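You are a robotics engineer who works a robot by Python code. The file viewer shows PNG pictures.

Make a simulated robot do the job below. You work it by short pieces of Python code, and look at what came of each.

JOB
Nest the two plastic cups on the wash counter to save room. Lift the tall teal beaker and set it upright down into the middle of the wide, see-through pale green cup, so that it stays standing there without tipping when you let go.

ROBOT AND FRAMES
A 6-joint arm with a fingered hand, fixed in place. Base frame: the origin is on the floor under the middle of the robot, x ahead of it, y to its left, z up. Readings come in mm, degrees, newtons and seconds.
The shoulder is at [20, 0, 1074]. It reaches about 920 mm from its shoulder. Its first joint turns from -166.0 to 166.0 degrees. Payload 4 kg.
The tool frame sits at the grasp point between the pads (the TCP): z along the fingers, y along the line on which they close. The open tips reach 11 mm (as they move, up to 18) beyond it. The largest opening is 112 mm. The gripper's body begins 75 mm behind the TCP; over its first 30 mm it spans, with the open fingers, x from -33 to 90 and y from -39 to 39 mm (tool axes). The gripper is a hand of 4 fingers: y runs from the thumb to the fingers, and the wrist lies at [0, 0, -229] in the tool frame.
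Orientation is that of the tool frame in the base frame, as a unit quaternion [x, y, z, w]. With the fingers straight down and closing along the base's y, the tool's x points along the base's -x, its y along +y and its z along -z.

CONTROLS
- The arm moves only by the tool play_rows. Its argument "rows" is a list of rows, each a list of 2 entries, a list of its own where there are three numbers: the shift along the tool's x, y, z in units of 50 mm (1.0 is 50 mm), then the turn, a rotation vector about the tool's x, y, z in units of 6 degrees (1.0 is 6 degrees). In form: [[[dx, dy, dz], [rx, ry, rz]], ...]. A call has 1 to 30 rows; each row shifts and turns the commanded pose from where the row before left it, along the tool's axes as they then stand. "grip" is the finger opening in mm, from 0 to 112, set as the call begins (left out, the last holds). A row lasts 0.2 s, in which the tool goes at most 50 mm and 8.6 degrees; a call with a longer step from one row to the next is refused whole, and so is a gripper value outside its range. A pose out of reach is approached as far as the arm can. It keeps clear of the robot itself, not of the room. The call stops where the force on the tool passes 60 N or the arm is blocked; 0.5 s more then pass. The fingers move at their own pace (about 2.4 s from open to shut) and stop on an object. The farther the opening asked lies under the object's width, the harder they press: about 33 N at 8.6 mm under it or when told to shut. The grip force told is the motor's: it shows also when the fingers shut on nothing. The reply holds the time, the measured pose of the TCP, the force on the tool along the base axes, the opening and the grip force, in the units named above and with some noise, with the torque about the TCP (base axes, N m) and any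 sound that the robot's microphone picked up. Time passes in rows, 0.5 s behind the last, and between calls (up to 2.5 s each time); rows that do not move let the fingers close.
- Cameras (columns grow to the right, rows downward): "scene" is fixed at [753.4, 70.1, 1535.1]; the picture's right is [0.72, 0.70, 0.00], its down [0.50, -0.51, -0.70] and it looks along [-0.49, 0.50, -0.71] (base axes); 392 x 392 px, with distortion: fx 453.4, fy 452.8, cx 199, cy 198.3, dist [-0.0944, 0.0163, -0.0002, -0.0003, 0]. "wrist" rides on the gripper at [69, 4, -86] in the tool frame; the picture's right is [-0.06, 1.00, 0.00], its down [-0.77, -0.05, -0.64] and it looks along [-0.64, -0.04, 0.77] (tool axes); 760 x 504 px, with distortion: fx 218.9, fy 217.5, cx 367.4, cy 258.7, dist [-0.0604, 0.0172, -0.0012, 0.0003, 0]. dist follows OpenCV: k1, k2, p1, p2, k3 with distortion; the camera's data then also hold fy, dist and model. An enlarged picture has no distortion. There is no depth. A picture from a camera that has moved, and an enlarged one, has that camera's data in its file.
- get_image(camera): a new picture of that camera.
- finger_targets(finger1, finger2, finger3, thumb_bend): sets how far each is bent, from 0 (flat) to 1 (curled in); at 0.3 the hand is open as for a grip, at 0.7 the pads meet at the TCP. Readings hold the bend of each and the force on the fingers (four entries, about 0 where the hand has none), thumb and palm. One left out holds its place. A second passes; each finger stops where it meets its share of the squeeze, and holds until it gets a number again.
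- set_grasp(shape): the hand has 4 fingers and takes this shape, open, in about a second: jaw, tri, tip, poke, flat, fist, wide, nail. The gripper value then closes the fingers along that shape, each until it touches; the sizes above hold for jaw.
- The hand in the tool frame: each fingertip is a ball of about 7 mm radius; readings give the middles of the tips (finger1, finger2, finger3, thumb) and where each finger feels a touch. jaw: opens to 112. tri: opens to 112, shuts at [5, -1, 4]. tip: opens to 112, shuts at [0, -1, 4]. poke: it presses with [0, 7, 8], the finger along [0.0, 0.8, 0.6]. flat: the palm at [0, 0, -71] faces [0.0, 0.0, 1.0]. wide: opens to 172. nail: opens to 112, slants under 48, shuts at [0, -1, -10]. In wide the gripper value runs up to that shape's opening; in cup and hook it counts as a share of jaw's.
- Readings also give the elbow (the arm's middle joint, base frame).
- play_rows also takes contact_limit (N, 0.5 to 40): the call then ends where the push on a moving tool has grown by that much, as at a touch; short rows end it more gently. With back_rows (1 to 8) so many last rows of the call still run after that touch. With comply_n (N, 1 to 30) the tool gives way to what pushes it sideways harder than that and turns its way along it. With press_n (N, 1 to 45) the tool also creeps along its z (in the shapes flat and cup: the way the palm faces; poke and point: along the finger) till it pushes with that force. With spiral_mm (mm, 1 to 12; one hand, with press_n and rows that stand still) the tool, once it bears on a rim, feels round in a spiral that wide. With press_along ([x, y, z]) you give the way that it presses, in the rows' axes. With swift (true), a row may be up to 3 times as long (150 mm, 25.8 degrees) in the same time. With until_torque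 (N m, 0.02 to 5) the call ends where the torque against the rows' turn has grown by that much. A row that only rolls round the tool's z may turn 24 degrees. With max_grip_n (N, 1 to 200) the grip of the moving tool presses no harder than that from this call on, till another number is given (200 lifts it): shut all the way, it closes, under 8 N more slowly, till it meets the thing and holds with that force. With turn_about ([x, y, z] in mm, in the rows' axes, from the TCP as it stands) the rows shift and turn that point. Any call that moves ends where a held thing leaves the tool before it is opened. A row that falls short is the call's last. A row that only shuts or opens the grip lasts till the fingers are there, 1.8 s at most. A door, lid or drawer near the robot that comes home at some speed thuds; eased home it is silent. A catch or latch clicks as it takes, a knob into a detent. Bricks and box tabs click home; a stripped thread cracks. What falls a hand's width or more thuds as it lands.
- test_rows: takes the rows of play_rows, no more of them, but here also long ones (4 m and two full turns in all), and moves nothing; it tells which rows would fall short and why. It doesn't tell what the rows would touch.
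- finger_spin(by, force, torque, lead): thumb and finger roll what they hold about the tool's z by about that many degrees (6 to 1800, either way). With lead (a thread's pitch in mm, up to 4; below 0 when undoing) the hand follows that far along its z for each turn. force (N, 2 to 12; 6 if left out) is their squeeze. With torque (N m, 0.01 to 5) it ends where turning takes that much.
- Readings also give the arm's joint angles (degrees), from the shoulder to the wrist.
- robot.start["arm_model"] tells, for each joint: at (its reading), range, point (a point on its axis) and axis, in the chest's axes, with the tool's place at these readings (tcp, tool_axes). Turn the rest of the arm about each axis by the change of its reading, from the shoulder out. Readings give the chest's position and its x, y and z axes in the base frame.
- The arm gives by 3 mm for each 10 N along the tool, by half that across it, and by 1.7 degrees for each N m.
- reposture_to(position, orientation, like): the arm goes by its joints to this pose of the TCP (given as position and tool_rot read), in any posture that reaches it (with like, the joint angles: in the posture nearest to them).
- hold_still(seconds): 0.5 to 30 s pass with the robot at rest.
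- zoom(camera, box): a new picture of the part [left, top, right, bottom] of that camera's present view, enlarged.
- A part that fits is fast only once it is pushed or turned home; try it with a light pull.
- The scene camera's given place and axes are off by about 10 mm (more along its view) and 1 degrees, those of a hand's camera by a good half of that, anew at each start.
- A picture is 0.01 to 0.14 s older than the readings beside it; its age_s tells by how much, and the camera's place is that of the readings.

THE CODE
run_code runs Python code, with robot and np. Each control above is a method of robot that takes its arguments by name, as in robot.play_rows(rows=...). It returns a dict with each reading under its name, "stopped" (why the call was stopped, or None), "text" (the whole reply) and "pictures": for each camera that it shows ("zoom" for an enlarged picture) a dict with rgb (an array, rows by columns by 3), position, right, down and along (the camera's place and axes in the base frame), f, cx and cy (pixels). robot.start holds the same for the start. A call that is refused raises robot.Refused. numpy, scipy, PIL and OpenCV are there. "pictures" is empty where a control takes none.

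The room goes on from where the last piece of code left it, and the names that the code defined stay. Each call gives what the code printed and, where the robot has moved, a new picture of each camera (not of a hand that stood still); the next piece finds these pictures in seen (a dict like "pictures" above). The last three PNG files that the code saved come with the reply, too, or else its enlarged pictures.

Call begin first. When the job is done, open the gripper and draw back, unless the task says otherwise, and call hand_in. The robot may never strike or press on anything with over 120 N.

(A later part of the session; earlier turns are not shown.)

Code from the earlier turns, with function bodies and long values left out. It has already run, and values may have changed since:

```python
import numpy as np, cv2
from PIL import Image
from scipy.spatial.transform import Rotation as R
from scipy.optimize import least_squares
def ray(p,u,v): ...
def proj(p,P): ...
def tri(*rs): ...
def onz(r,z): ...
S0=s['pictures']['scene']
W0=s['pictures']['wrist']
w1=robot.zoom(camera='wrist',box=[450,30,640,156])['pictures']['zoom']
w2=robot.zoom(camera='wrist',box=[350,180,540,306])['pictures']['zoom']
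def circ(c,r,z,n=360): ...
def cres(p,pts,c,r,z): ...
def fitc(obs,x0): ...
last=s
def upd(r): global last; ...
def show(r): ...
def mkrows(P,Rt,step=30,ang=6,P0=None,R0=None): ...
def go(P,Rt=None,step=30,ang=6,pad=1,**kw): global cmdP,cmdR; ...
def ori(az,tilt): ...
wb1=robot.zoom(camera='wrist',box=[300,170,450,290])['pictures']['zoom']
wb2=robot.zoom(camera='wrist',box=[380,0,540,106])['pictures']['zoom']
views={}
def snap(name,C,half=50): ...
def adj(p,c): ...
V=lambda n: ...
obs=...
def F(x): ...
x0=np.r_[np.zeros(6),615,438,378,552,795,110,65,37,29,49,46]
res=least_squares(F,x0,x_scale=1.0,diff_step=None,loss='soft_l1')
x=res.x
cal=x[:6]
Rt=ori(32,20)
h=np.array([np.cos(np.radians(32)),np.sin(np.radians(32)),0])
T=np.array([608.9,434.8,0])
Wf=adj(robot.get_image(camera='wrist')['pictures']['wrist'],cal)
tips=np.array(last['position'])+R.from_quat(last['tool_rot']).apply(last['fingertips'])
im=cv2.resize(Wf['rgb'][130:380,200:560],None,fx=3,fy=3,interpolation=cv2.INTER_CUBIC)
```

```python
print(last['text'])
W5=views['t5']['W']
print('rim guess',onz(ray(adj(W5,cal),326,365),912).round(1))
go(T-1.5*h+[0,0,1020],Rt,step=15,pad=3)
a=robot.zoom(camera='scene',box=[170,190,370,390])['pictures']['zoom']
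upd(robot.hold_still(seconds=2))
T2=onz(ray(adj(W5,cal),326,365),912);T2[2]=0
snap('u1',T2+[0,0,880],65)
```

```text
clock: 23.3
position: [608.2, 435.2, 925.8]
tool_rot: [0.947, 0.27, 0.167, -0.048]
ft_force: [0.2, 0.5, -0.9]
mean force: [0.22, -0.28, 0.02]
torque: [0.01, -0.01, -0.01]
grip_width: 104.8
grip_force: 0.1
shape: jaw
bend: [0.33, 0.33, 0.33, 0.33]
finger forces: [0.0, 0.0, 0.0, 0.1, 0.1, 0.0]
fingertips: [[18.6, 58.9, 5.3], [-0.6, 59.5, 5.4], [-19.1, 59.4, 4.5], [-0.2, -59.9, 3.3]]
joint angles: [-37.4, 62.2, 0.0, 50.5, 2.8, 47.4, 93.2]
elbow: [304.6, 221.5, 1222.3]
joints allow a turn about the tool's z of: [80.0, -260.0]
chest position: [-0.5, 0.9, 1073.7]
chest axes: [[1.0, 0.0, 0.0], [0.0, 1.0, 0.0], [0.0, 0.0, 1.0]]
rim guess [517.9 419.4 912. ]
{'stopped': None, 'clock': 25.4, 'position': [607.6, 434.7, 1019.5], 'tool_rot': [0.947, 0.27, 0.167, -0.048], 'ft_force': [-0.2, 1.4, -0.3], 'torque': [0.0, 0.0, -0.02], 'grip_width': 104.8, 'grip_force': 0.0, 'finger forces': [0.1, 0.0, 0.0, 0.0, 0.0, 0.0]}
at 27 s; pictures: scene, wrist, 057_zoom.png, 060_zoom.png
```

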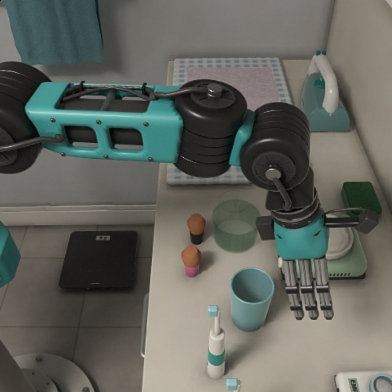

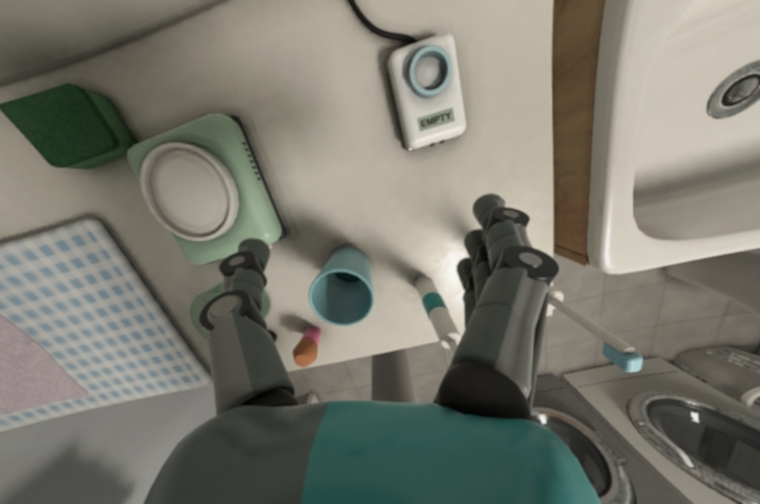

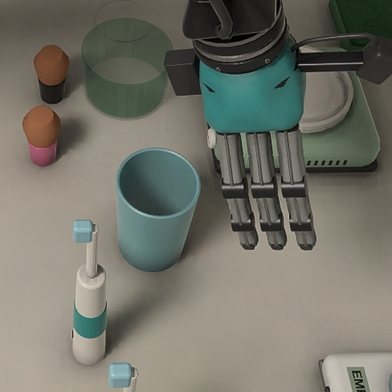

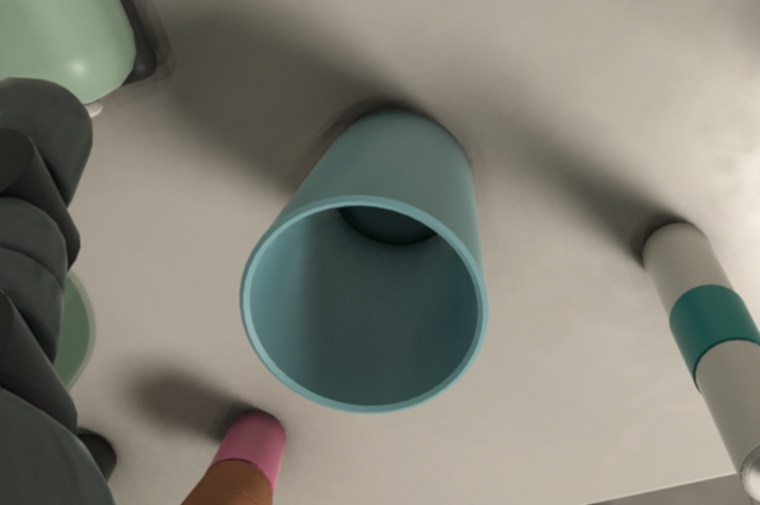

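```python
obs['tr'].append((V('t4'),[(196,257),(378,78),(557,257),(378,436)]))
res=least_squares(F,x,loss='soft_l1');x=res.x;cal=x[:6]
print('cal',cal.round(2));print('teal',x[6:8].round(1),'green',x[8:10].round(1));print('z0,ht,hg,rtr,rtb,rgr,rgb',x[10:].round(1))
u1=[(240,300),(362,196),(488,310),(366,414)]
print(fitc([(adj(V('u1'),cal),u1)],[518,419,36,912]))
Rv=ori(75,0)
Pm=np.array([510,445,1025.]);Rm=ori(65,15)
rr=mkrows(Pm,Rm)+mkrows([518,421,1000],Rv,P0=Pm,R0=Rm)
t=robot.test_rows(rows=rr)['text'];print(t)
if t.startswith('every'):
    go(Pm,Rm,step=20,pad=3,contact_limit=6)
    snap('u2',[518,419,890],65)
    go([518,421,995],Rv,step=15,pad=3,contact_limit=6)
    print(last['joint angles'])
    snap('u3',[518,419,890],75)
```

```text
cal [ 0.09  0.13 -0.3   0.13  0.91 -0.22]
teal [608.  434.6] green [373.9 545.5]
z0,ht,hg,rtr,rtb,rgr,rgb [818.8  99.7  60.9  36.   29.6  47.1  44.8]
(array([-10919.9,  -2377.3,   3355.8, -18350.7]), np.float64(0.0))
every row is in reach
fingertips at the last pose, as now bent (base frame): [[579.0, 425.0, 996.0], [574.0, 406.0, 996.0], [569.0, 388.0, 995.0], [460.0, 438.0, 997.0]]
{'stopped': None, 'clock': 32.1, 'position': [509.1, 445.3, 1026.1], 'tool_rot': [0.837, 0.531, 0.112, -0.068], 'ft_force': [-0.1, -0.5, -0.4], 'torque': [0.01, -0.02, -0.01], 'grip_width': 104.8, 'grip_force': 0.1, 'finger forces': [0.0, 0.1, 0.0, 0.1, 0.0, 0.0]}
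{'stopped': None, 'clock': 34.5, 'position': [516.9, 422.4, 995.1], 'tool_rot': [0.794, 0.608, 0.003, 0.001], 'ft_force': [-0.5, 0.4, -0.6], 'torque': [0.01, 0.03, -0.03], 'grip_width': 104.8, 'grip_force': 0.0, 'finger forces': [0.1, 0.1, 0.0, 0.0, 0.1, 0.0]}
[-40.3, 57.8, 0.0, 44.1, 0.0, 77.8, 55.6]
at 34 s; pictures: scene, wrist, 065_zoom.png, 068_zoom.png
```

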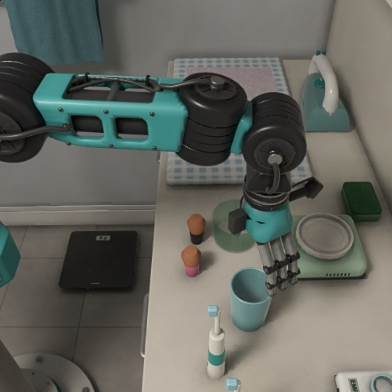

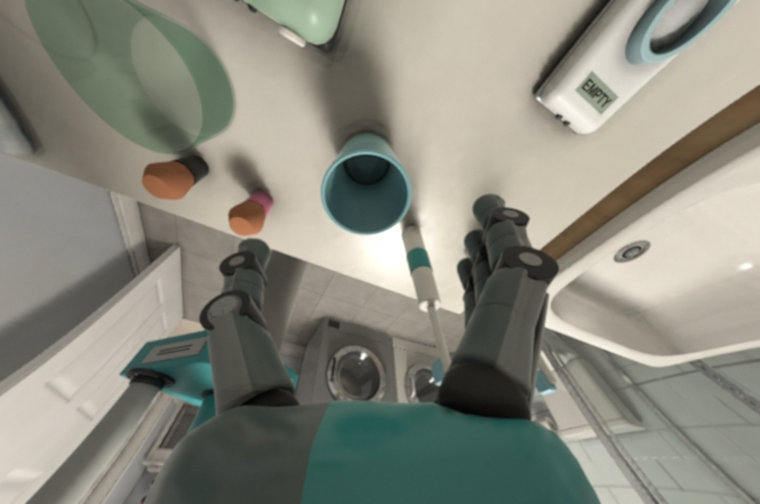

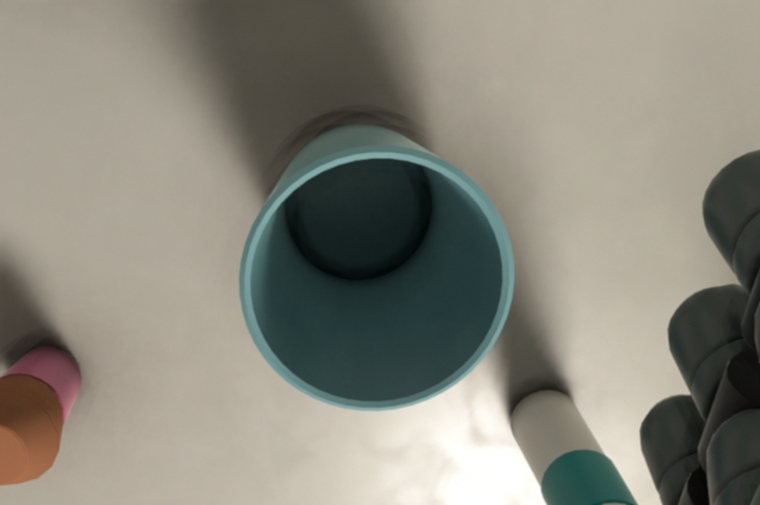

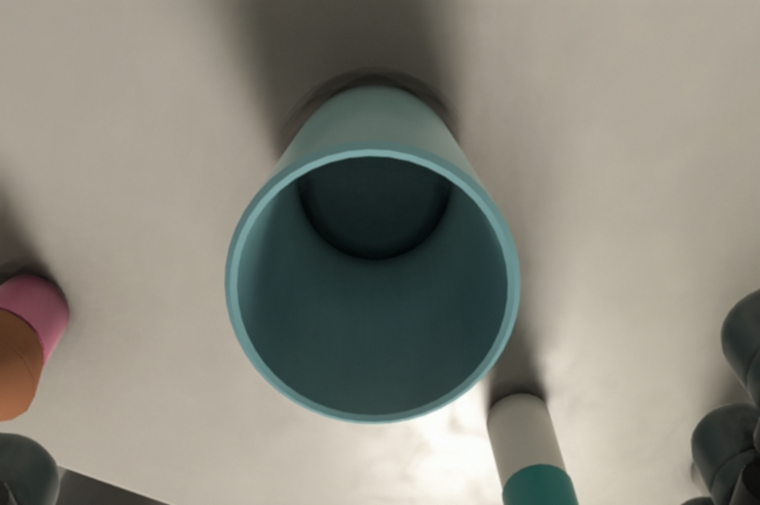

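```python
u2=[(239,280),(370,146),(515,277),(375,410)]
u3=[(225,283),(373,150),(521,285),(372,423)]
fit,err=fitc([(adj(V('u1'),cal),u1),(adj(V('u2'),cal),u2),(adj(V('u3'),cal),u3)],[518,419,36,915])
print(fit,err)
T2=np.array([fit[0],fit[1],0])
assert np.linalg.norm(T2[:2]-[518,420])<8
go(T2+[0,0,940],Rv,step=10,pad=3,contact_limit=4,grip=100)
snap('u4',T2+[0,0,915],100)
```

```text
[515.4 419.2  35.7 917.3] 3.9
{'stopped': None, 'clock': 37.4, 'position': [516.3, 419.5, 939.4], 'tool_rot': [0.794, 0.608, 0.003, 0.001], 'ft_force': [0.3, 0.2, -0.8], 'torque': [0.0, -0.04, 0.0], 'grip_width': 98.9, 'grip_force': 0.0, 'finger forces': [0.0, 0.1, 0.0, 0.1, 0.1, 0.0]}
at 37 s; pictures: scene, wrist, 072_zoom.png
```

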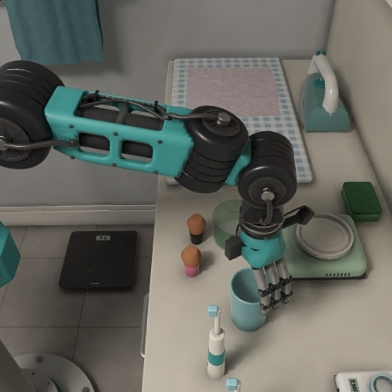

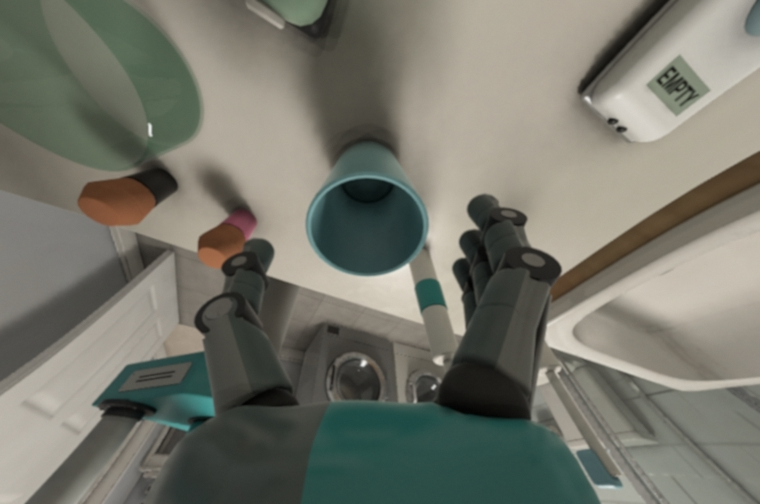

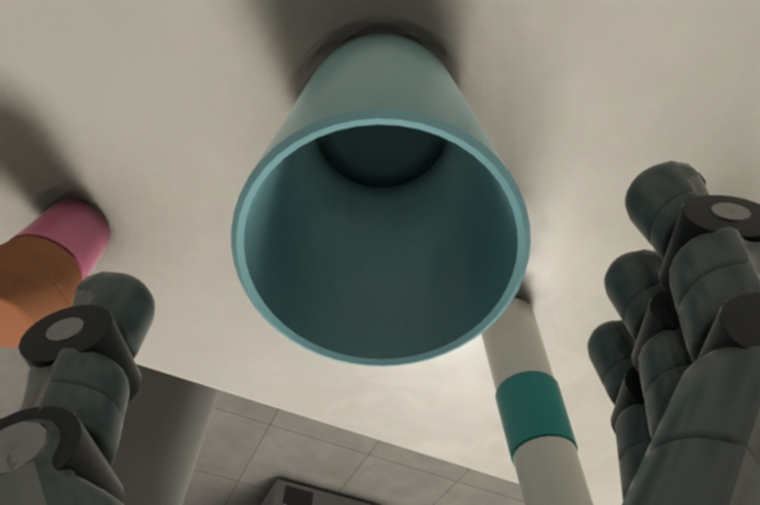

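```python
u4=[(232,238),(380,109),(530,240),(381,366)]
fit,err=fitc([(adj(V('u3'),cal),u3),(adj(V('u4'),cal),u4)],[516,419,36,915]);print(fit,err)
def fitr(p,pts,r,x0):
    rr=least_squares(lambda y:cres(p,pts,y[:2],r,y[2]),x0,diff_step=1e-4);return rr.x.round(1),np.abs(rr.fun).max().round(1)
f4,e=fitr(adj(V('u4'),cal),u4,36,[516,419,917]);print(f4,e)
T2=np.array([f4[0],f4[1],0])
assert np.linalg.norm(T2[:2]-[515.4,419.2])<5
go(T2+[0,0,903],Rv,step=8,pad=2,contact_limit=3)
```

```text
[515.9 420.2  35.  920. ] 2.8
[515.3 418.2 916.8] 0.3
{'stopped': None, 'clock': 39.5, 'position': [515.0, 419.8, 902.1], 'tool_rot': [0.794, 0.608, 0.003, 0.001], 'ft_force': [0.1, 0.0, -0.5], 'torque': [0.01, -0.04, -0.01], 'grip_width': 98.9, 'grip_force': 0.0, 'finger forces': [0.1, 0.0, 0.0, 0.0, 0.1, 0.0]}
at 40 s; pictures: scene, wrist
```

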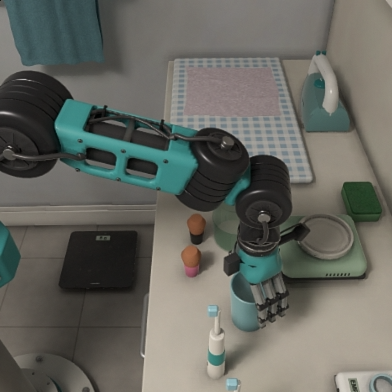

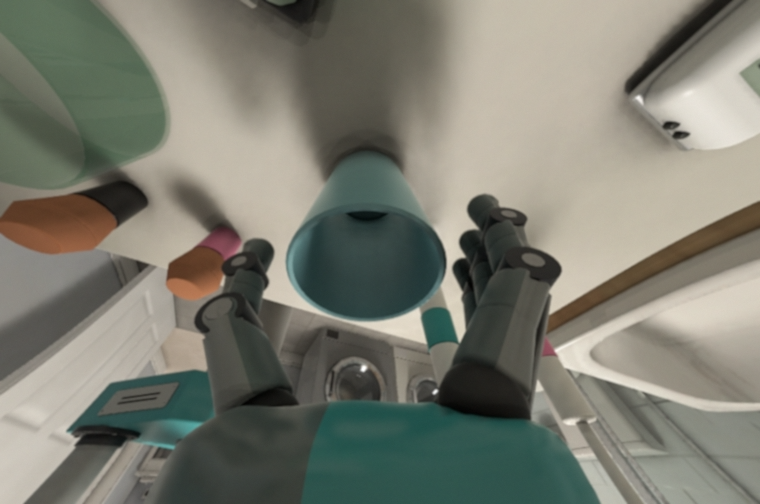

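```python
ZR=[[0,0,0],[0,0,0]]
r=upd(robot.play_rows(rows=[ZR]*12,grip=40,max_grip_n=8));print(r['text'])
snap('h0',T2+[0,0,900],110)
```

```text
clock: 43.1
position: [515.0, 419.8, 902.2]
tool_rot: [0.794, 0.608, 0.003, 0.001]
ft_force: [0.4, 1.4, 0.6]
mean force: [0.0, 0.0, 0.03]
torque: [0.0, 0.02, 0.0]
grip_width: 58.7
grip_force: 8.3
shape: jaw
bend: [0.52, 0.49, 0.52, 0.47]
finger forces: [2.2, 4.4, 2.2, 0.1, 8.5, 0.1]
fingertips: [[19.0, 31.8, 3.6], [-0.4, 35.7, 5.7], [-18.8, 32.2, 3.4], [-0.1, -42.6, 3.0]]
touch: [[17.0, 27.2, 4.0], [0.4, 32.4, 4.1], [-15.9, 28.0, 4.1], [-1.7, -36.6, 2.7]]
joint angles: [-40.2, 61.5, 0.0, 53.8, 0.0, 64.3, 55.4]
elbow: [293.2, 232.6, 1230.0]
joints allow a turn about the tool's z of: [110.0, -220.0]
chest position: [-0.5, 0.9, 1073.7]
chest axes: [[1.0, 0.0, 0.0], [0.0, 1.0, 0.0], [0.0, 0.0, 1.0]]
at 43 s; pictures: scene, wrist, 078_zoom.png
```

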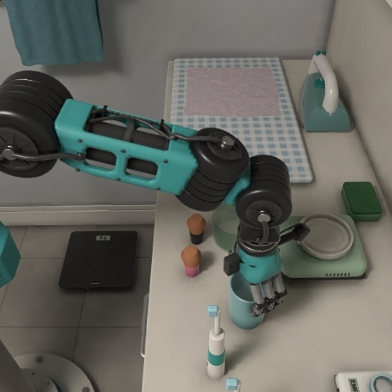

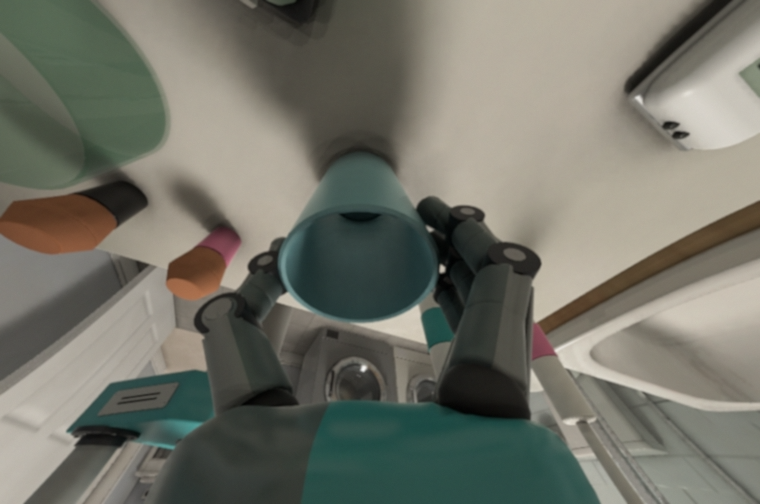

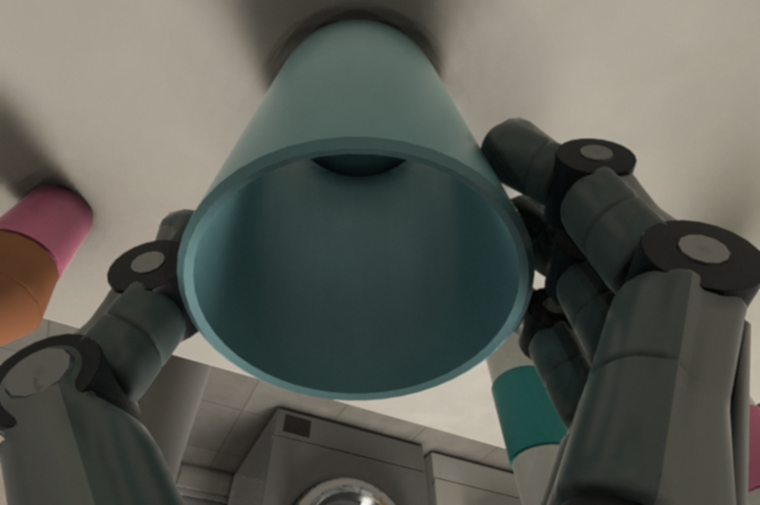

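```python
go(T2+[0,0,915],Rv,step=4,pad=1)
go(T2+[0,0,1003],Rv,step=11,pad=3)
print(last['text'])
snap('h1',T2+[0,0,1001],110)
zs=robot.zoom(camera='scene',box=[170,190,340,360])['pictures']['zoom']
```

```text
{'stopped': None, 'clock': 44.1, 'position': [514.6, 418.3, 915.3], 'tool_rot': [0.794, 0.608, 0.003, 0.001], 'ft_force': [1.2, -1.0, -1.1], 'torque': [-0.03, 0.02, 0.03], 'grip_width': 58.7, 'grip_force': 8.0, 'finger forces': [2.2, 4.5, 2.1, 0.0, 8.5, 0.1]}
{'stopped': None, 'clock': 46.3, 'position': [515.4, 419.5, 1003.5], 'tool_rot': [0.794, 0.608, 0.003, 0.001], 'ft_force': [0.4, 0.3, -0.5], 'torque': [0.03, 0.01, 0.0], 'grip_width': 58.7, 'grip_force': 8.3, 'finger forces': [2.2, 4.3, 2.2, 0.1, 8.5, 0.0]}
clock: 46.3
position: [515.4, 419.5, 1003.5]
tool_rot: [0.794, 0.608, 0.003, 0.001]
ft_force: [0.4, 0.3, -0.5]
mean force: [-0.07, -0.13, -0.67]
torque: [0.03, 0.01, 0.0]
grip_width: 58.7
grip_force: 8.3
shape: jaw
bend: [0.52, 0.49, 0.52, 0.47]
finger forces: [2.2, 4.3, 2.2, 0.1, 8.5, 0.0]
fingertips: [[19.0, 31.8, 3.6], [-0.4, 35.7, 5.7], [-18.8, 32.2, 3.4], [-0.1, -42.6, 3.0]]
touch: [[17.6, 27.4, 3.7], [1.3, 32.2, 3.4], [-17.3, 28.8, 3.9], [-1.1, -37.1, 1.1]]
joint angles: [-40.3, 56.5, 0.0, 45.4, 0.0, 77.8, 55.5]
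elbow: [284.2, 224.9, 1255.9]
joints allow a turn about the tool's z of: [120.0, -230.0]
chest position: [-0.5, 0.9, 1073.7]
chest axes: [[1.0, 0.0, 0.0], [0.0, 1.0, 0.0], [0.0, 0.0, 1.0]]
at 46 s; pictures: scene, wrist, 083_zoom.png, 084_zoom.png
```

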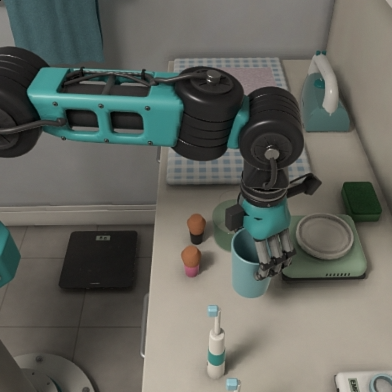

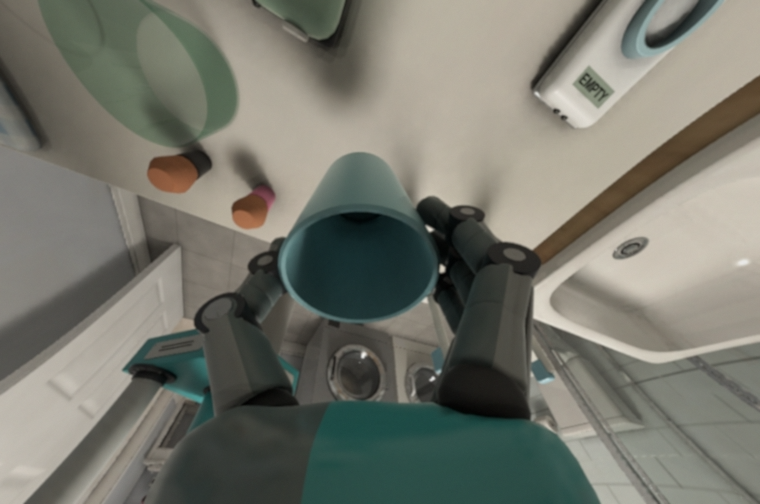

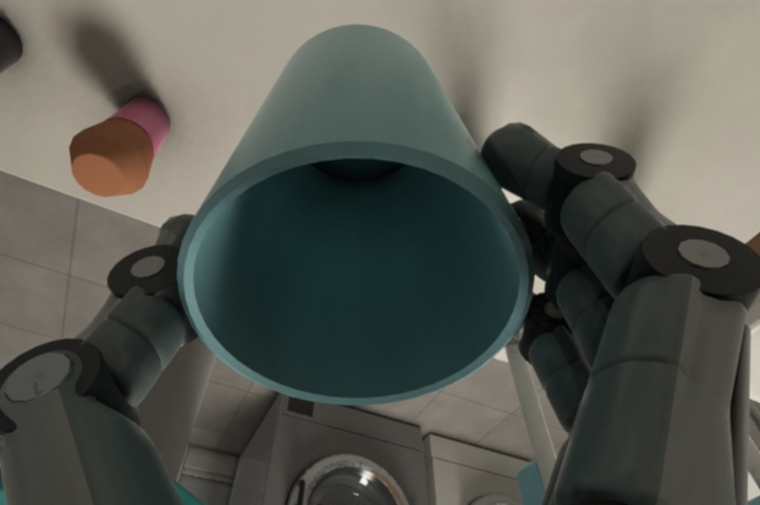

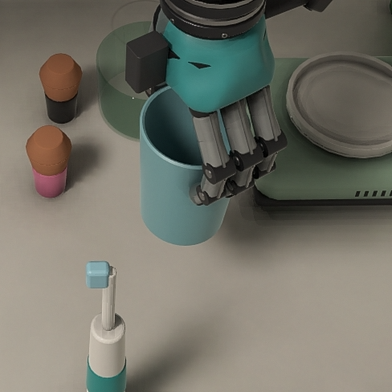

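```python
h1=[(177,268),(357,141),(534,270),(355,404)]
fh,e=fitr(adj(V('h1'),cal),h1,36,[515,419,1017]);print(fh,e,'offset from TCP',(fh-views['h1']['P']).round(1))
G=np.array([x[8],x[9],0]);z0=x[10]
hv=np.array([np.cos(np.radians(75)),np.sin(np.radians(75)),0])
go(G-55*hv+[25,0,1003],Rv,step=15,pad=3)
Zg4=snap('g4',G+[0,0,850],85)
def overlay(Z,circles,name):
    im=Z['rgb'].copy()
    for c,r,z,col in circles:
        for u,v in proj(Z,circ(c,r,z,90)):
            if abs(u)<5000 and abs(v)<5000: cv2.circle(im,(int(round(u)),int(round(v))),1,col,-1)
    Image.fromarray(im).save(name)
overlay(adj(Zg4,cal),[(G,x[15],z0+x[12],(255,0,0)),(G,x[16],z0,(0,0,255))],'ov.png')
```

```text
[ 510.4  419.4 1018.2] 0.0 offset from TCP [-5.  -0.1 14.7]
{'stopped': None, 'clock': 49.3, 'position': [385.1, 493.4, 1002.3], 'tool_rot': [0.794, 0.608, 0.003, 0.001], 'ft_force': [0.4, 0.3, -1.1], 'torque': [-0.04, -0.02, 0.0], 'grip_width': 59.0, 'grip_force': 8.7, 'finger forces': [2.3, 4.4, 2.0, 0.0, 8.5, 0.1]}
at 49 s; pictures: scene, wrist, ov.png
```

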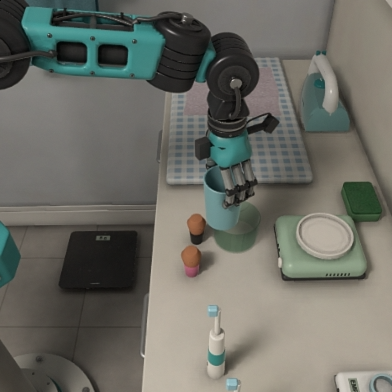

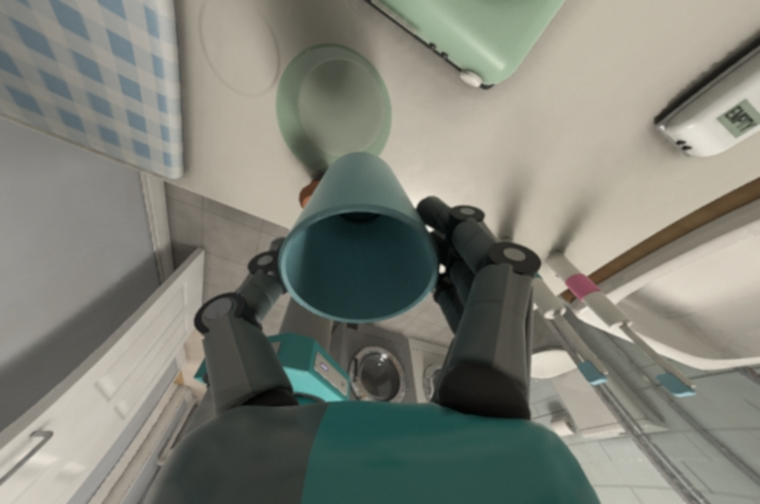

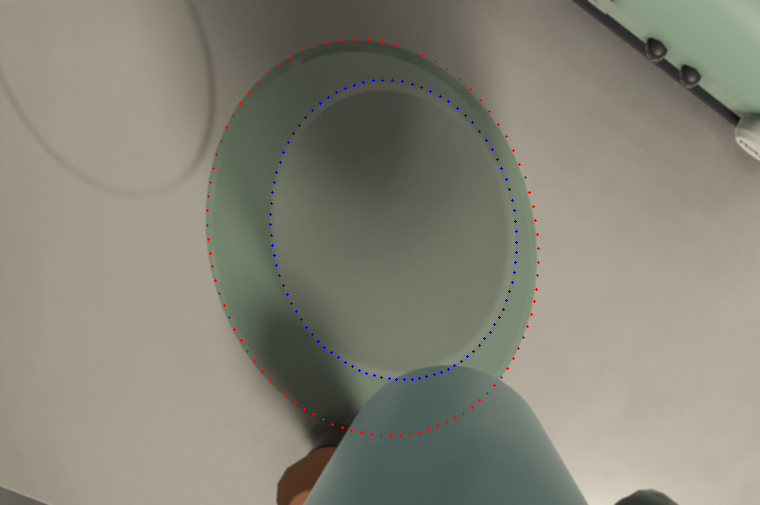

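```python
off=np.array([-4.3,0.2,0])
go(G-off+[0,0,1003],Rv,step=10,pad=1)
go(G-off+[0,0,975],Rv,step=8,pad=3,contact_limit=3)
Zg5=snap('g5',G+[0,0,880],95)
B=np.array(last['position'])+off
overlay(adj(Zg5,cal),[(G,x[15],z0+x[12],(255,0,0)),(G,x[16],z0,(0,0,255)),(B,29.6,B[2]-84,(255,255,0)),(B,36,B[2]+15,(255,255,0))],'ov.png')
Image.fromarray(robot.zoom(camera='scene',box=[175,160,295,280])['pictures']['zoom']['rgb']).save('sc.png')
```

```text
{'stopped': None, 'clock': 50.9, 'position': [377.7, 545.2, 1002.5], 'tool_rot': [0.794, 0.608, 0.003, 0.001], 'ft_force': [0.2, 0.5, -0.4], 'torque': [0.01, -0.02, 0.0], 'grip_width': 59.0, 'grip_force': 8.0, 'finger forces': [2.2, 4.4, 2.1, 0.0, 8.4, 0.0]}
{'stopped': None, 'clock': 52.8, 'position': [379.2, 545.3, 975.2], 'tool_rot': [0.794, 0.608, 0.003, 0.001], 'ft_force': [-0.5, 0.6, -0.2], 'torque': [0.01, -0.02, -0.02], 'grip_width': 59.0, 'grip_force': 7.9, 'finger forces': [2.2, 4.5, 2.1, 0.1, 8.5, 0.1]}
at 53 s; pictures: scene, wrist, ov.png, sc.png
```

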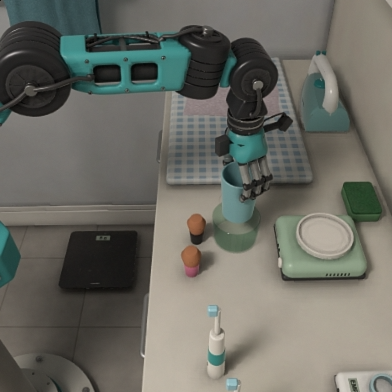

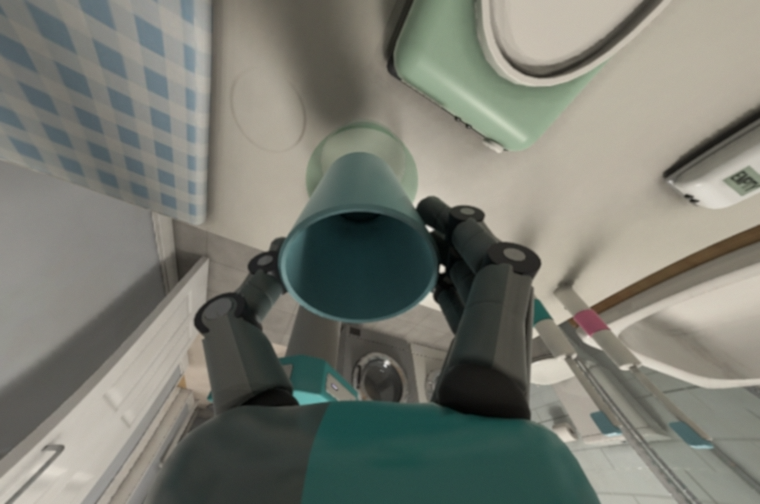

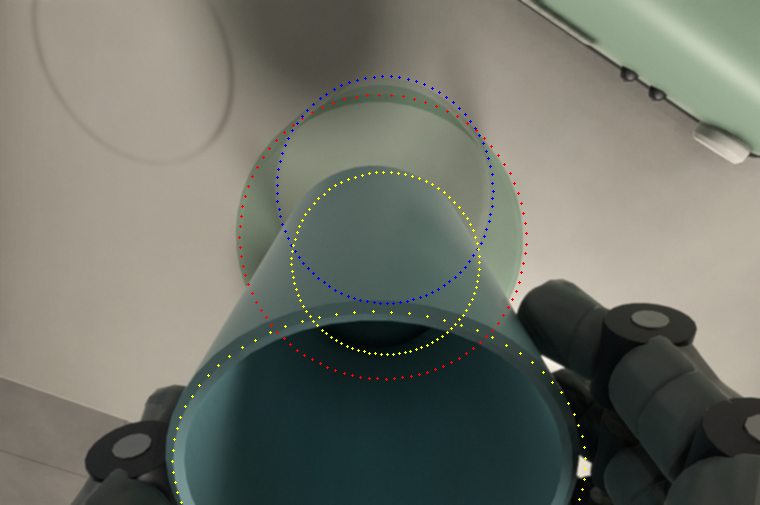

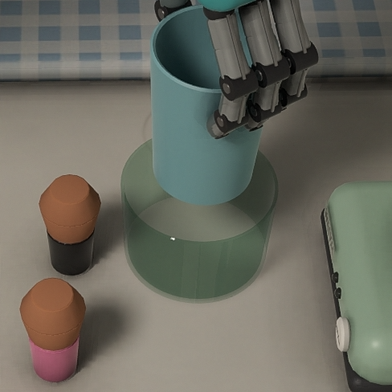

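```python
Pt=G-off+Rv.apply([-1.5,1.2,0])
go(Pt+[0,0,917],Rv,step=6,pad=3,contact_limit=2.5)
print([l for l in last['text'].split('\n') if 'mean' in l or 'sound' in l])
Zg6=snap('g6',G+[0,0,870],95)
B=np.array(last['position'])+off
overlay(adj(Zg6,cal),[(G,x[15],z0+x[12],(255,0,0)),(G,x[16],z0,(0,0,255)),(G,29.6,B[2]-84,(255,255,0))],'ov.png')
Image.fromarray(robot.zoom(camera='scene',box=[185,165,285,265])['pictures']['zoom']['rgb']).save('sc.png')
```

```text
{'stopped': None, 'clock': 55.9, 'position': [378.9, 543.5, 916.7], 'tool_rot': [0.794, 0.608, 0.003, 0.001], 'ft_force': [-0.7, -0.3, -0.2], 'torque': [-0.02, -0.02, -0.01], 'grip_width': 59.0, 'grip_force': 8.3, 'finger forces': [2.3, 4.4, 2.0, 0.1, 8.4, 0.0]}
['mean force: [0.16, -0.11, -0.79]']
at 56 s; pictures: scene, wrist, ov.png, sc.png
```

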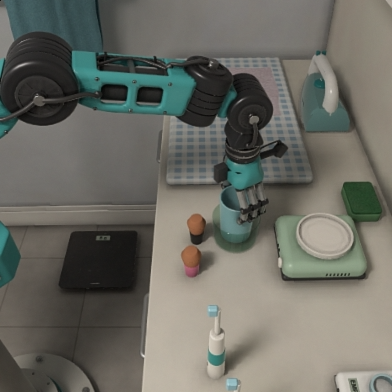

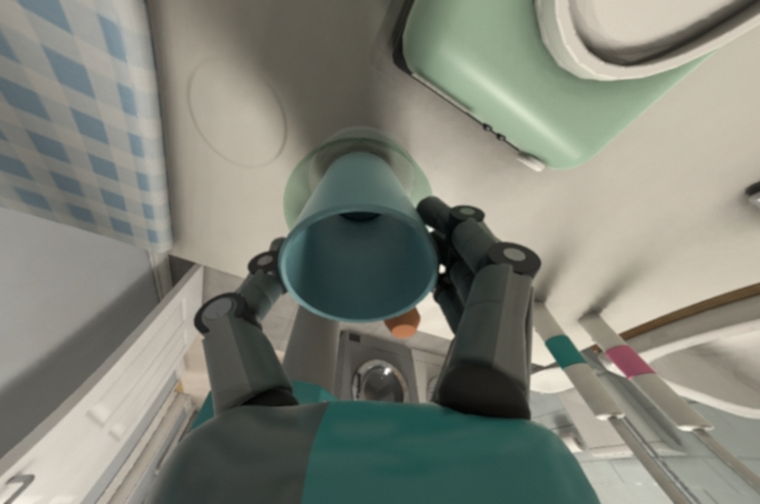

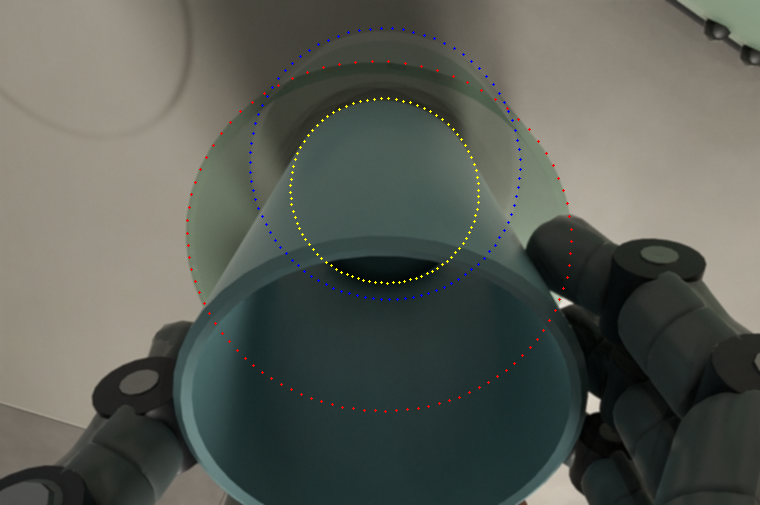

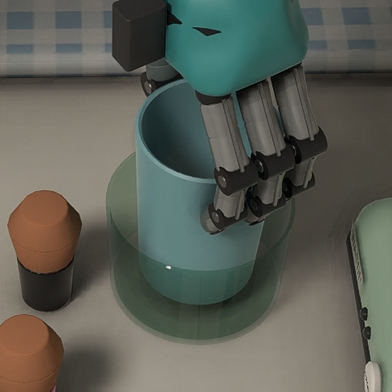

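```python
go(Pt+[0,0,900],Rv,step=1.0,pad=2,contact_limit=2.0)
print(last['text'])
upd(robot.hold_still(seconds=1));print(last['text'])
Image.fromarray(robot.zoom(camera='scene',box=[185,165,285,265])['pictures']['zoom']['rgb']).save('sc.png')
```

```text
{'stopped': "stopped in row 13: the force on the tool changed by as much as was asked; the commanded pose now lies on the row's line, as far along as the tool got", 'clock': 59.0, 'position': [378.8, 544.0, 906.7], 'tool_rot': [0.794, 0.608, 0.004, 0.001], 'ft_force': [-0.7, 0.3, -0.6], 'torque': [-0.02, 0.01, 0.01], 'grip_width': 59.0, 'grip_force': 7.9, 'finger forces': [2.3, 4.5, 2.2, 0.0, 8.6, 0.1]}
clock: 59.0
position: [378.8, 544.0, 906.7]
tool_rot: [0.794, 0.608, 0.004, 0.001]
ft_force: [-0.7, 0.3, -0.6]
torque: [-0.02, 0.01, 0.01]
grip_width: 59.0
grip_force: 7.9
shape: jaw
bend: [0.52, 0.49, 0.52, 0.47]
finger forces: [2.3, 4.5, 2.2, 0.0, 8.6, 0.1]
fingertips: [[19.0, 31.8, 3.6], [-0.4, 35.7, 5.7], [-18.8, 32.2, 3.4], [-0.1, -42.6, 3.0]]
touch: [[17.4, 27.0, 3.3], [0.6, 32.0, 4.0], [-16.9, 28.2, 4.1], [-0.5, -37.3, 2.4]]
joint angles: [-56.7, 61.8, 0.0, 52.5, 0.4, 65.4, 71.6]
elbow: [217.3, 300.8, 1225.2]
joints allow a turn about the tool's z of: [100.0, -240.0]
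chest position: [-0.5, 0.9, 1073.7]
chest axes: [[1.0, 0.0, 0.0], [0.0, 1.0, 0.0], [0.0, 0.0, 1.0]]
stopped in row 13: the force on the tool changed by as much as was asked; the commanded pose now lies on the row's line, as far along as the tool got
clock: 60.0
position: [378.7, 544.0, 906.7]
tool_rot: [0.794, 0.608, 0.004, 0.001]
ft_force: [0.0, -0.5, 0.1]
mean force: [0.15, 0.13, 0.13]
torque: [-0.01, -0.05, -0.01]
grip_width: 59.0
grip_force: 8.2
shape: jaw
bend: [0.52, 0.49, 0.52, 0.47]
finger forces: [2.4, 4.5, 2.2, 0.0, 8.6, 0.0]
fingertips: [[19.0, 31.8, 3.6], [-0.4, 35.7, 5.7], [-18.8, 32.2, 3.4], [-0.1, -42.6, 3.0]]
touch: [[17.6, 27.3, 4.1], [1.2, 32.0, 3.9], [-16.9, 27.8, 3.6], [-1.3, -36.6, 2.0]]
joint angles: [-56.7, 61.8, 0.0, 52.5, 0.3, 65.4, 71.6]
elbow: [217.3, 300.8, 1225.2]
chest position: [-0.5, 0.9, 1073.7]
chest axes: [[1.0, 0.0, 0.0], [0.0, 1.0, 0.0], [0.0, 0.0, 1.0]]
at 60 s; pictures: scene, wrist, sc.png
```

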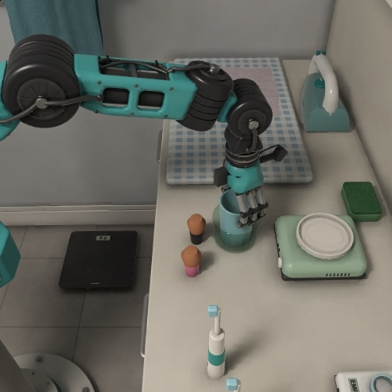

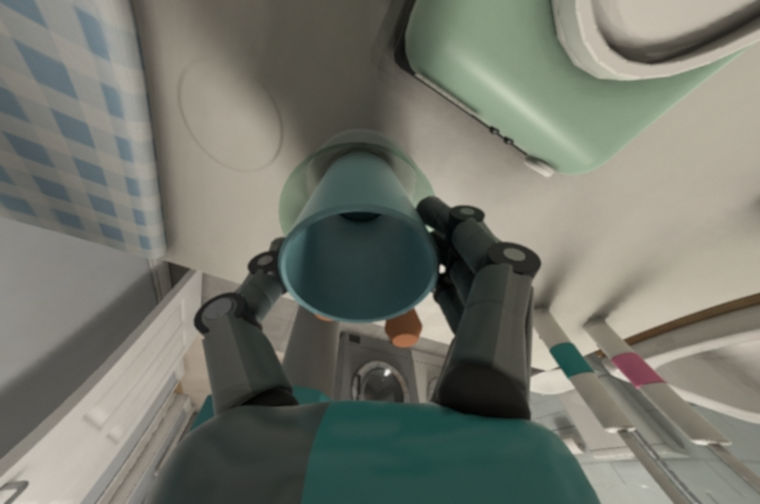

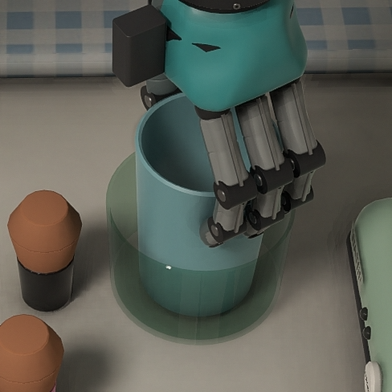

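```python
r=upd(robot.play_rows(rows=[ZR]*6,grip=80));show(r)
r=upd(robot.play_rows(rows=[ZR]*5,grip=100));print(r['text'])
Image.fromarray(robot.zoom(camera='scene',box=[185,165,285,265])['pictures']['zoom']['rgb']).save('sc.png')
```

```text
{'stopped': None, 'clock': 62.6, 'position': [378.7, 544.0, 906.7], 'tool_rot': [0.794, 0.608, 0.003, 0.001], 'ft_force': [-0.3, 0.3, -0.2], 'torque': [-0.03, 0.02, -0.02], 'grip_width': 80.2, 'grip_force': 0.1, 'finger forces': [0.0, 0.1, 0.1, 0.2, 0.0, 0.0]}
clock: 64.4
position: [378.7, 544.0, 906.7]
tool_rot: [0.794, 0.608, 0.003, 0.001]
ft_force: [0.2, 0.4, 0.6]
mean force: [0.16, 0.05, -0.07]
torque: [0.02, 0.02, 0.0]
grip_width: 99.5
grip_force: 0.0
shape: jaw
bend: [0.34, 0.34, 0.34, 0.35]
finger forces: [0.1, 0.1, 0.0, 0.1, 0.1, 0.0]
fingertips: [[19.0, 57.2, 5.3], [-0.2, 56.9, 5.6], [-19.4, 56.2, 4.8], [-0.5, -57.0, 2.4]]
joint angles: [-56.7, 61.8, 0.0, 52.5, 0.2, 65.4, 71.7]
elbow: [217.3, 300.8, 1225.2]
joints allow a turn about the tool's z of: [100.0, -240.0]
chest position: [-0.5, 0.9, 1073.7]
chest axes: [[1.0, 0.0, 0.0], [0.0, 1.0, 0.0], [0.0, 0.0, 1.0]]
at 64 s; pictures: scene, wrist, sc.png
```

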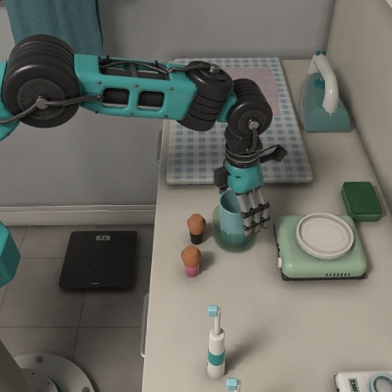

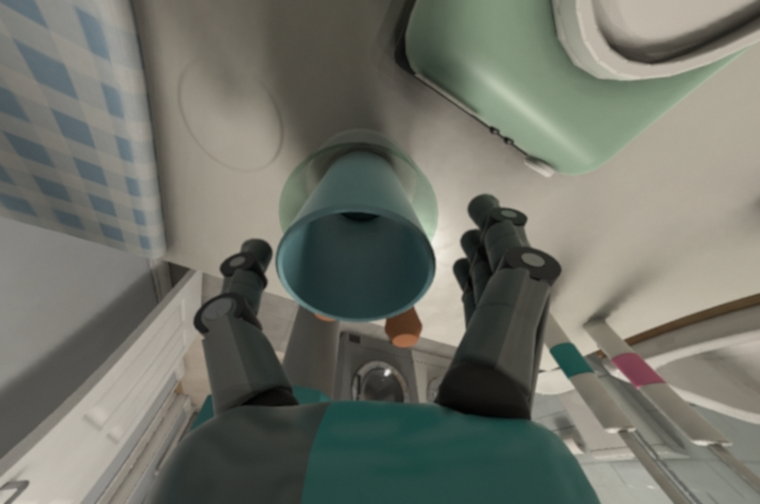

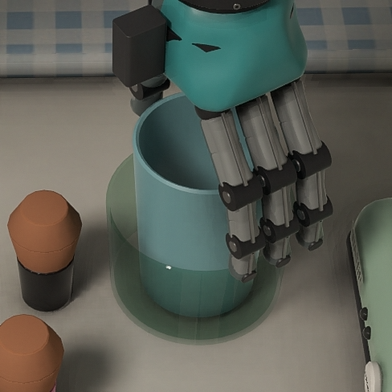

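```python
cmdR=Rv
go(Pt+[0,0,960],Rv,step=10,pad=1,contact_limit=3)
go(Pt+[0,0,1010],Rv,step=20,pad=1,grip=112)
go([360,528,1040],ori(55,22),step=15,pad=4)
Z7=snap('g7',G+[0,0,880],62)
overlay(adj(Z7,cal),[(G,x[15],z0+x[12],(255,0,0)),(G,36,922,(255,255,0))],'ov.png')
Image.fromarray(robot.zoom(camera='scene',box=[185,165,285,265])['pictures']['zoom']['rgb']).save('sc.png')
```

```text
{'stopped': None, 'clock': 67.0, 'position': [378.4, 543.3, 959.8], 'tool_rot': [0.794, 0.608, 0.004, -0.001], 'ft_force': [0.5, -0.4, -0.8], 'torque': [0.01, 0.0, -0.03], 'grip_width': 99.5, 'grip_force': 0.1, 'finger forces': [0.0, 0.0, 0.0, 0.0, 0.0, 0.0]}
{'stopped': None, 'clock': 68.0, 'position': [378.4, 542.6, 1010.3], 'tool_rot': [0.794, 0.608, 0.002, 0.001], 'ft_force': [-0.4, 0.0, 0.0], 'torque': [-0.01, 0.01, 0.01], 'grip_width': 111.9, 'grip_force': 0.2, 'finger forces': [0.1, 0.0, 0.1, 0.0, 0.1, 0.1]}
{'stopped': None, 'clock': 69.9, 'position': [357.9, 526.5, 1039.2], 'tool_rot': [0.871, 0.451, 0.173, -0.087], 'ft_force': [0.2, -0.3, -0.2], 'torque': [0.03, -0.01, 0.01], 'grip_width': 111.9, 'grip_force': 0.0, 'finger forces': [0.0, 0.1, 0.0, 0.0, 0.0, 0.0]}
at 70 s; pictures: scene, wrist, ov.png, sc.png
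```

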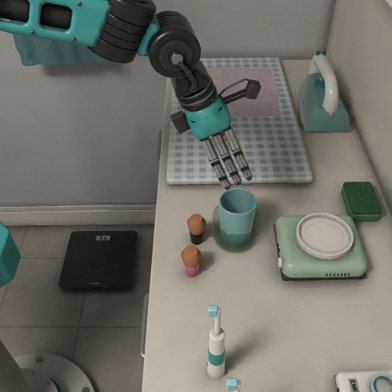

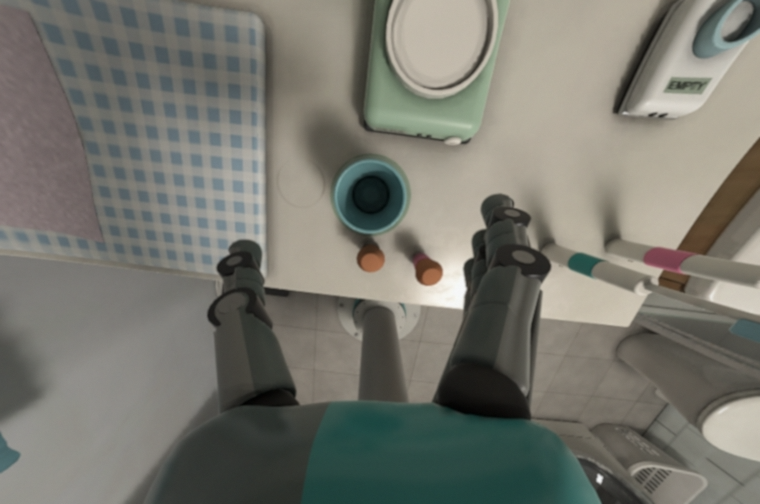

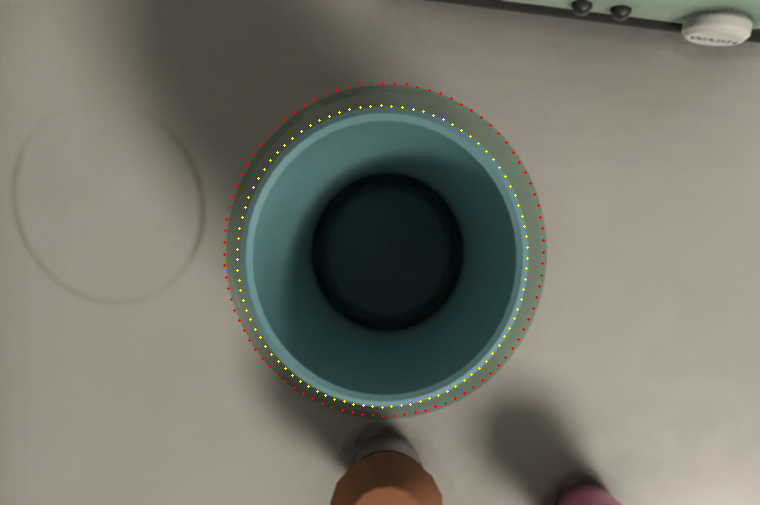

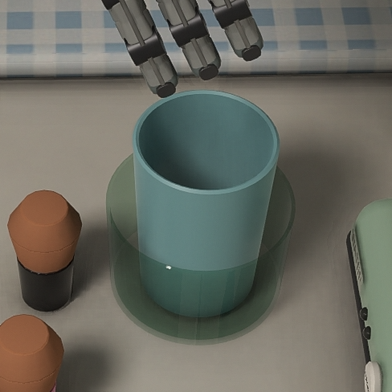

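```python
go([300,400,1150],ori(55,10),step=25,pad=2)
upd(robot.hold_still(seconds=3));show(last)
S1=robot.get_image(camera='scene')['pictures']['scene']
Image.fromarray(cv2.resize(np.hstack([S0['rgb'],S1['rgb']]),None,fx=1.6,fy=1.6,interpolation=cv2.INTER_CUBIC)).save('cmp.png')
Image.fromarray(robot.zoom(camera='scene',box=[175,170,295,290])['pictures']['zoom']['rgb']).save('sc.png')
```

```text
{'stopped': None, 'clock': 72.2, 'position': [297.6, 399.2, 1150.1], 'tool_rot': [0.885, 0.457, 0.08, -0.038], 'ft_force': [0.1, -0.3, 1.2], 'torque': [0.0, -0.01, -0.02], 'grip_width': 111.9, 'grip_force': 0.2, 'finger forces': [0.0, 0.0, 0.0, 0.1, 0.1, 0.1]}
{'stopped': None, 'clock': 75.2, 'position': [297.6, 399.1, 1150.2], 'tool_rot': [0.885, 0.457, 0.08, -0.038], 'ft_force': [0.9, 0.0, 0.1], 'torque': [0.0, 0.02, -0.01], 'grip_width': 111.9, 'grip_force': 0.1, 'finger forces': [0.1, 0.1, 0.0, 0.0, 0.0, 0.0]}
at 75 s; pictures: scene, wrist, cmp.png, sc.png
```

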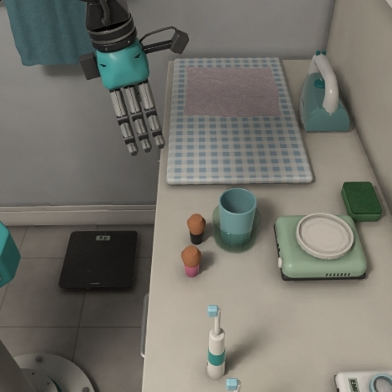

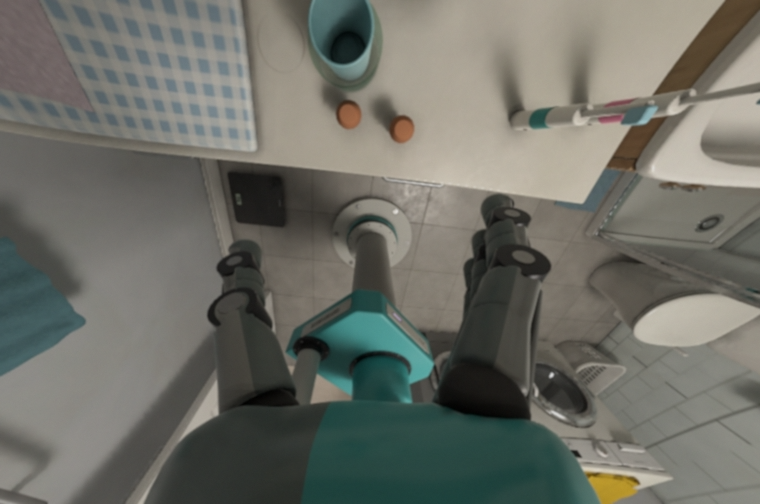

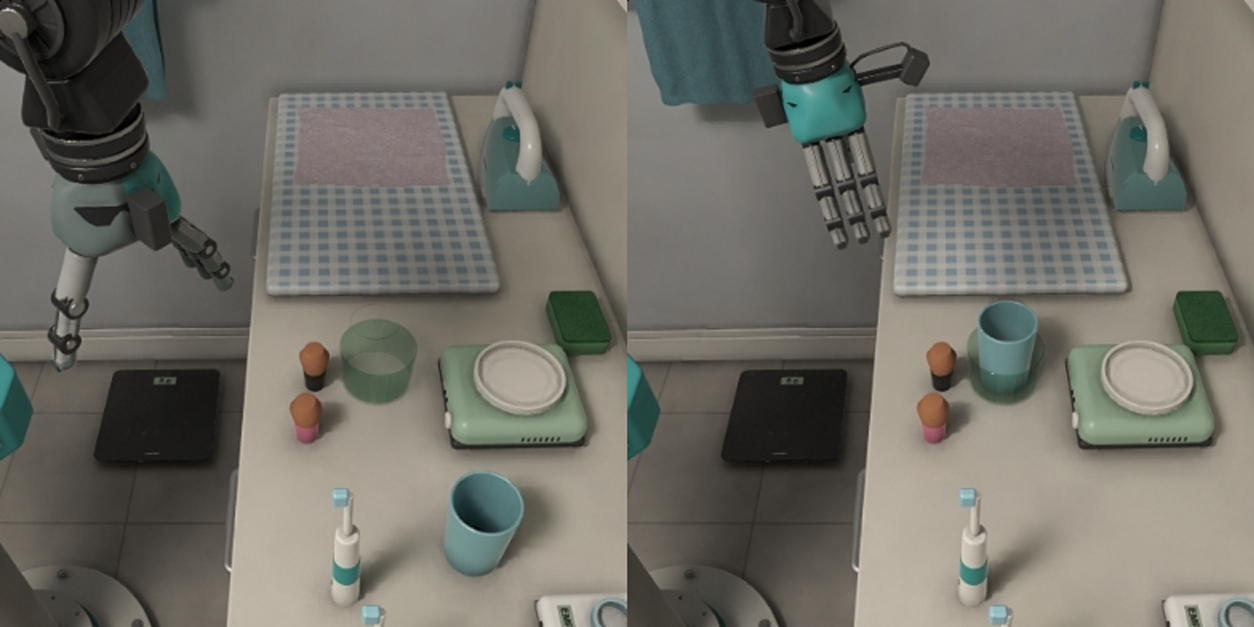

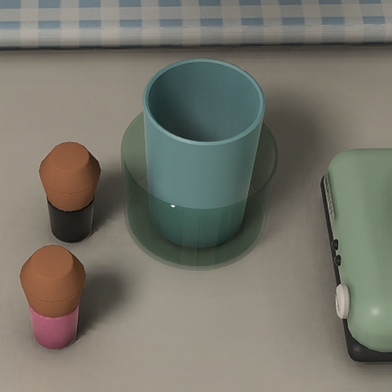

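Request:
hand_in()

```text
Handed in.
```

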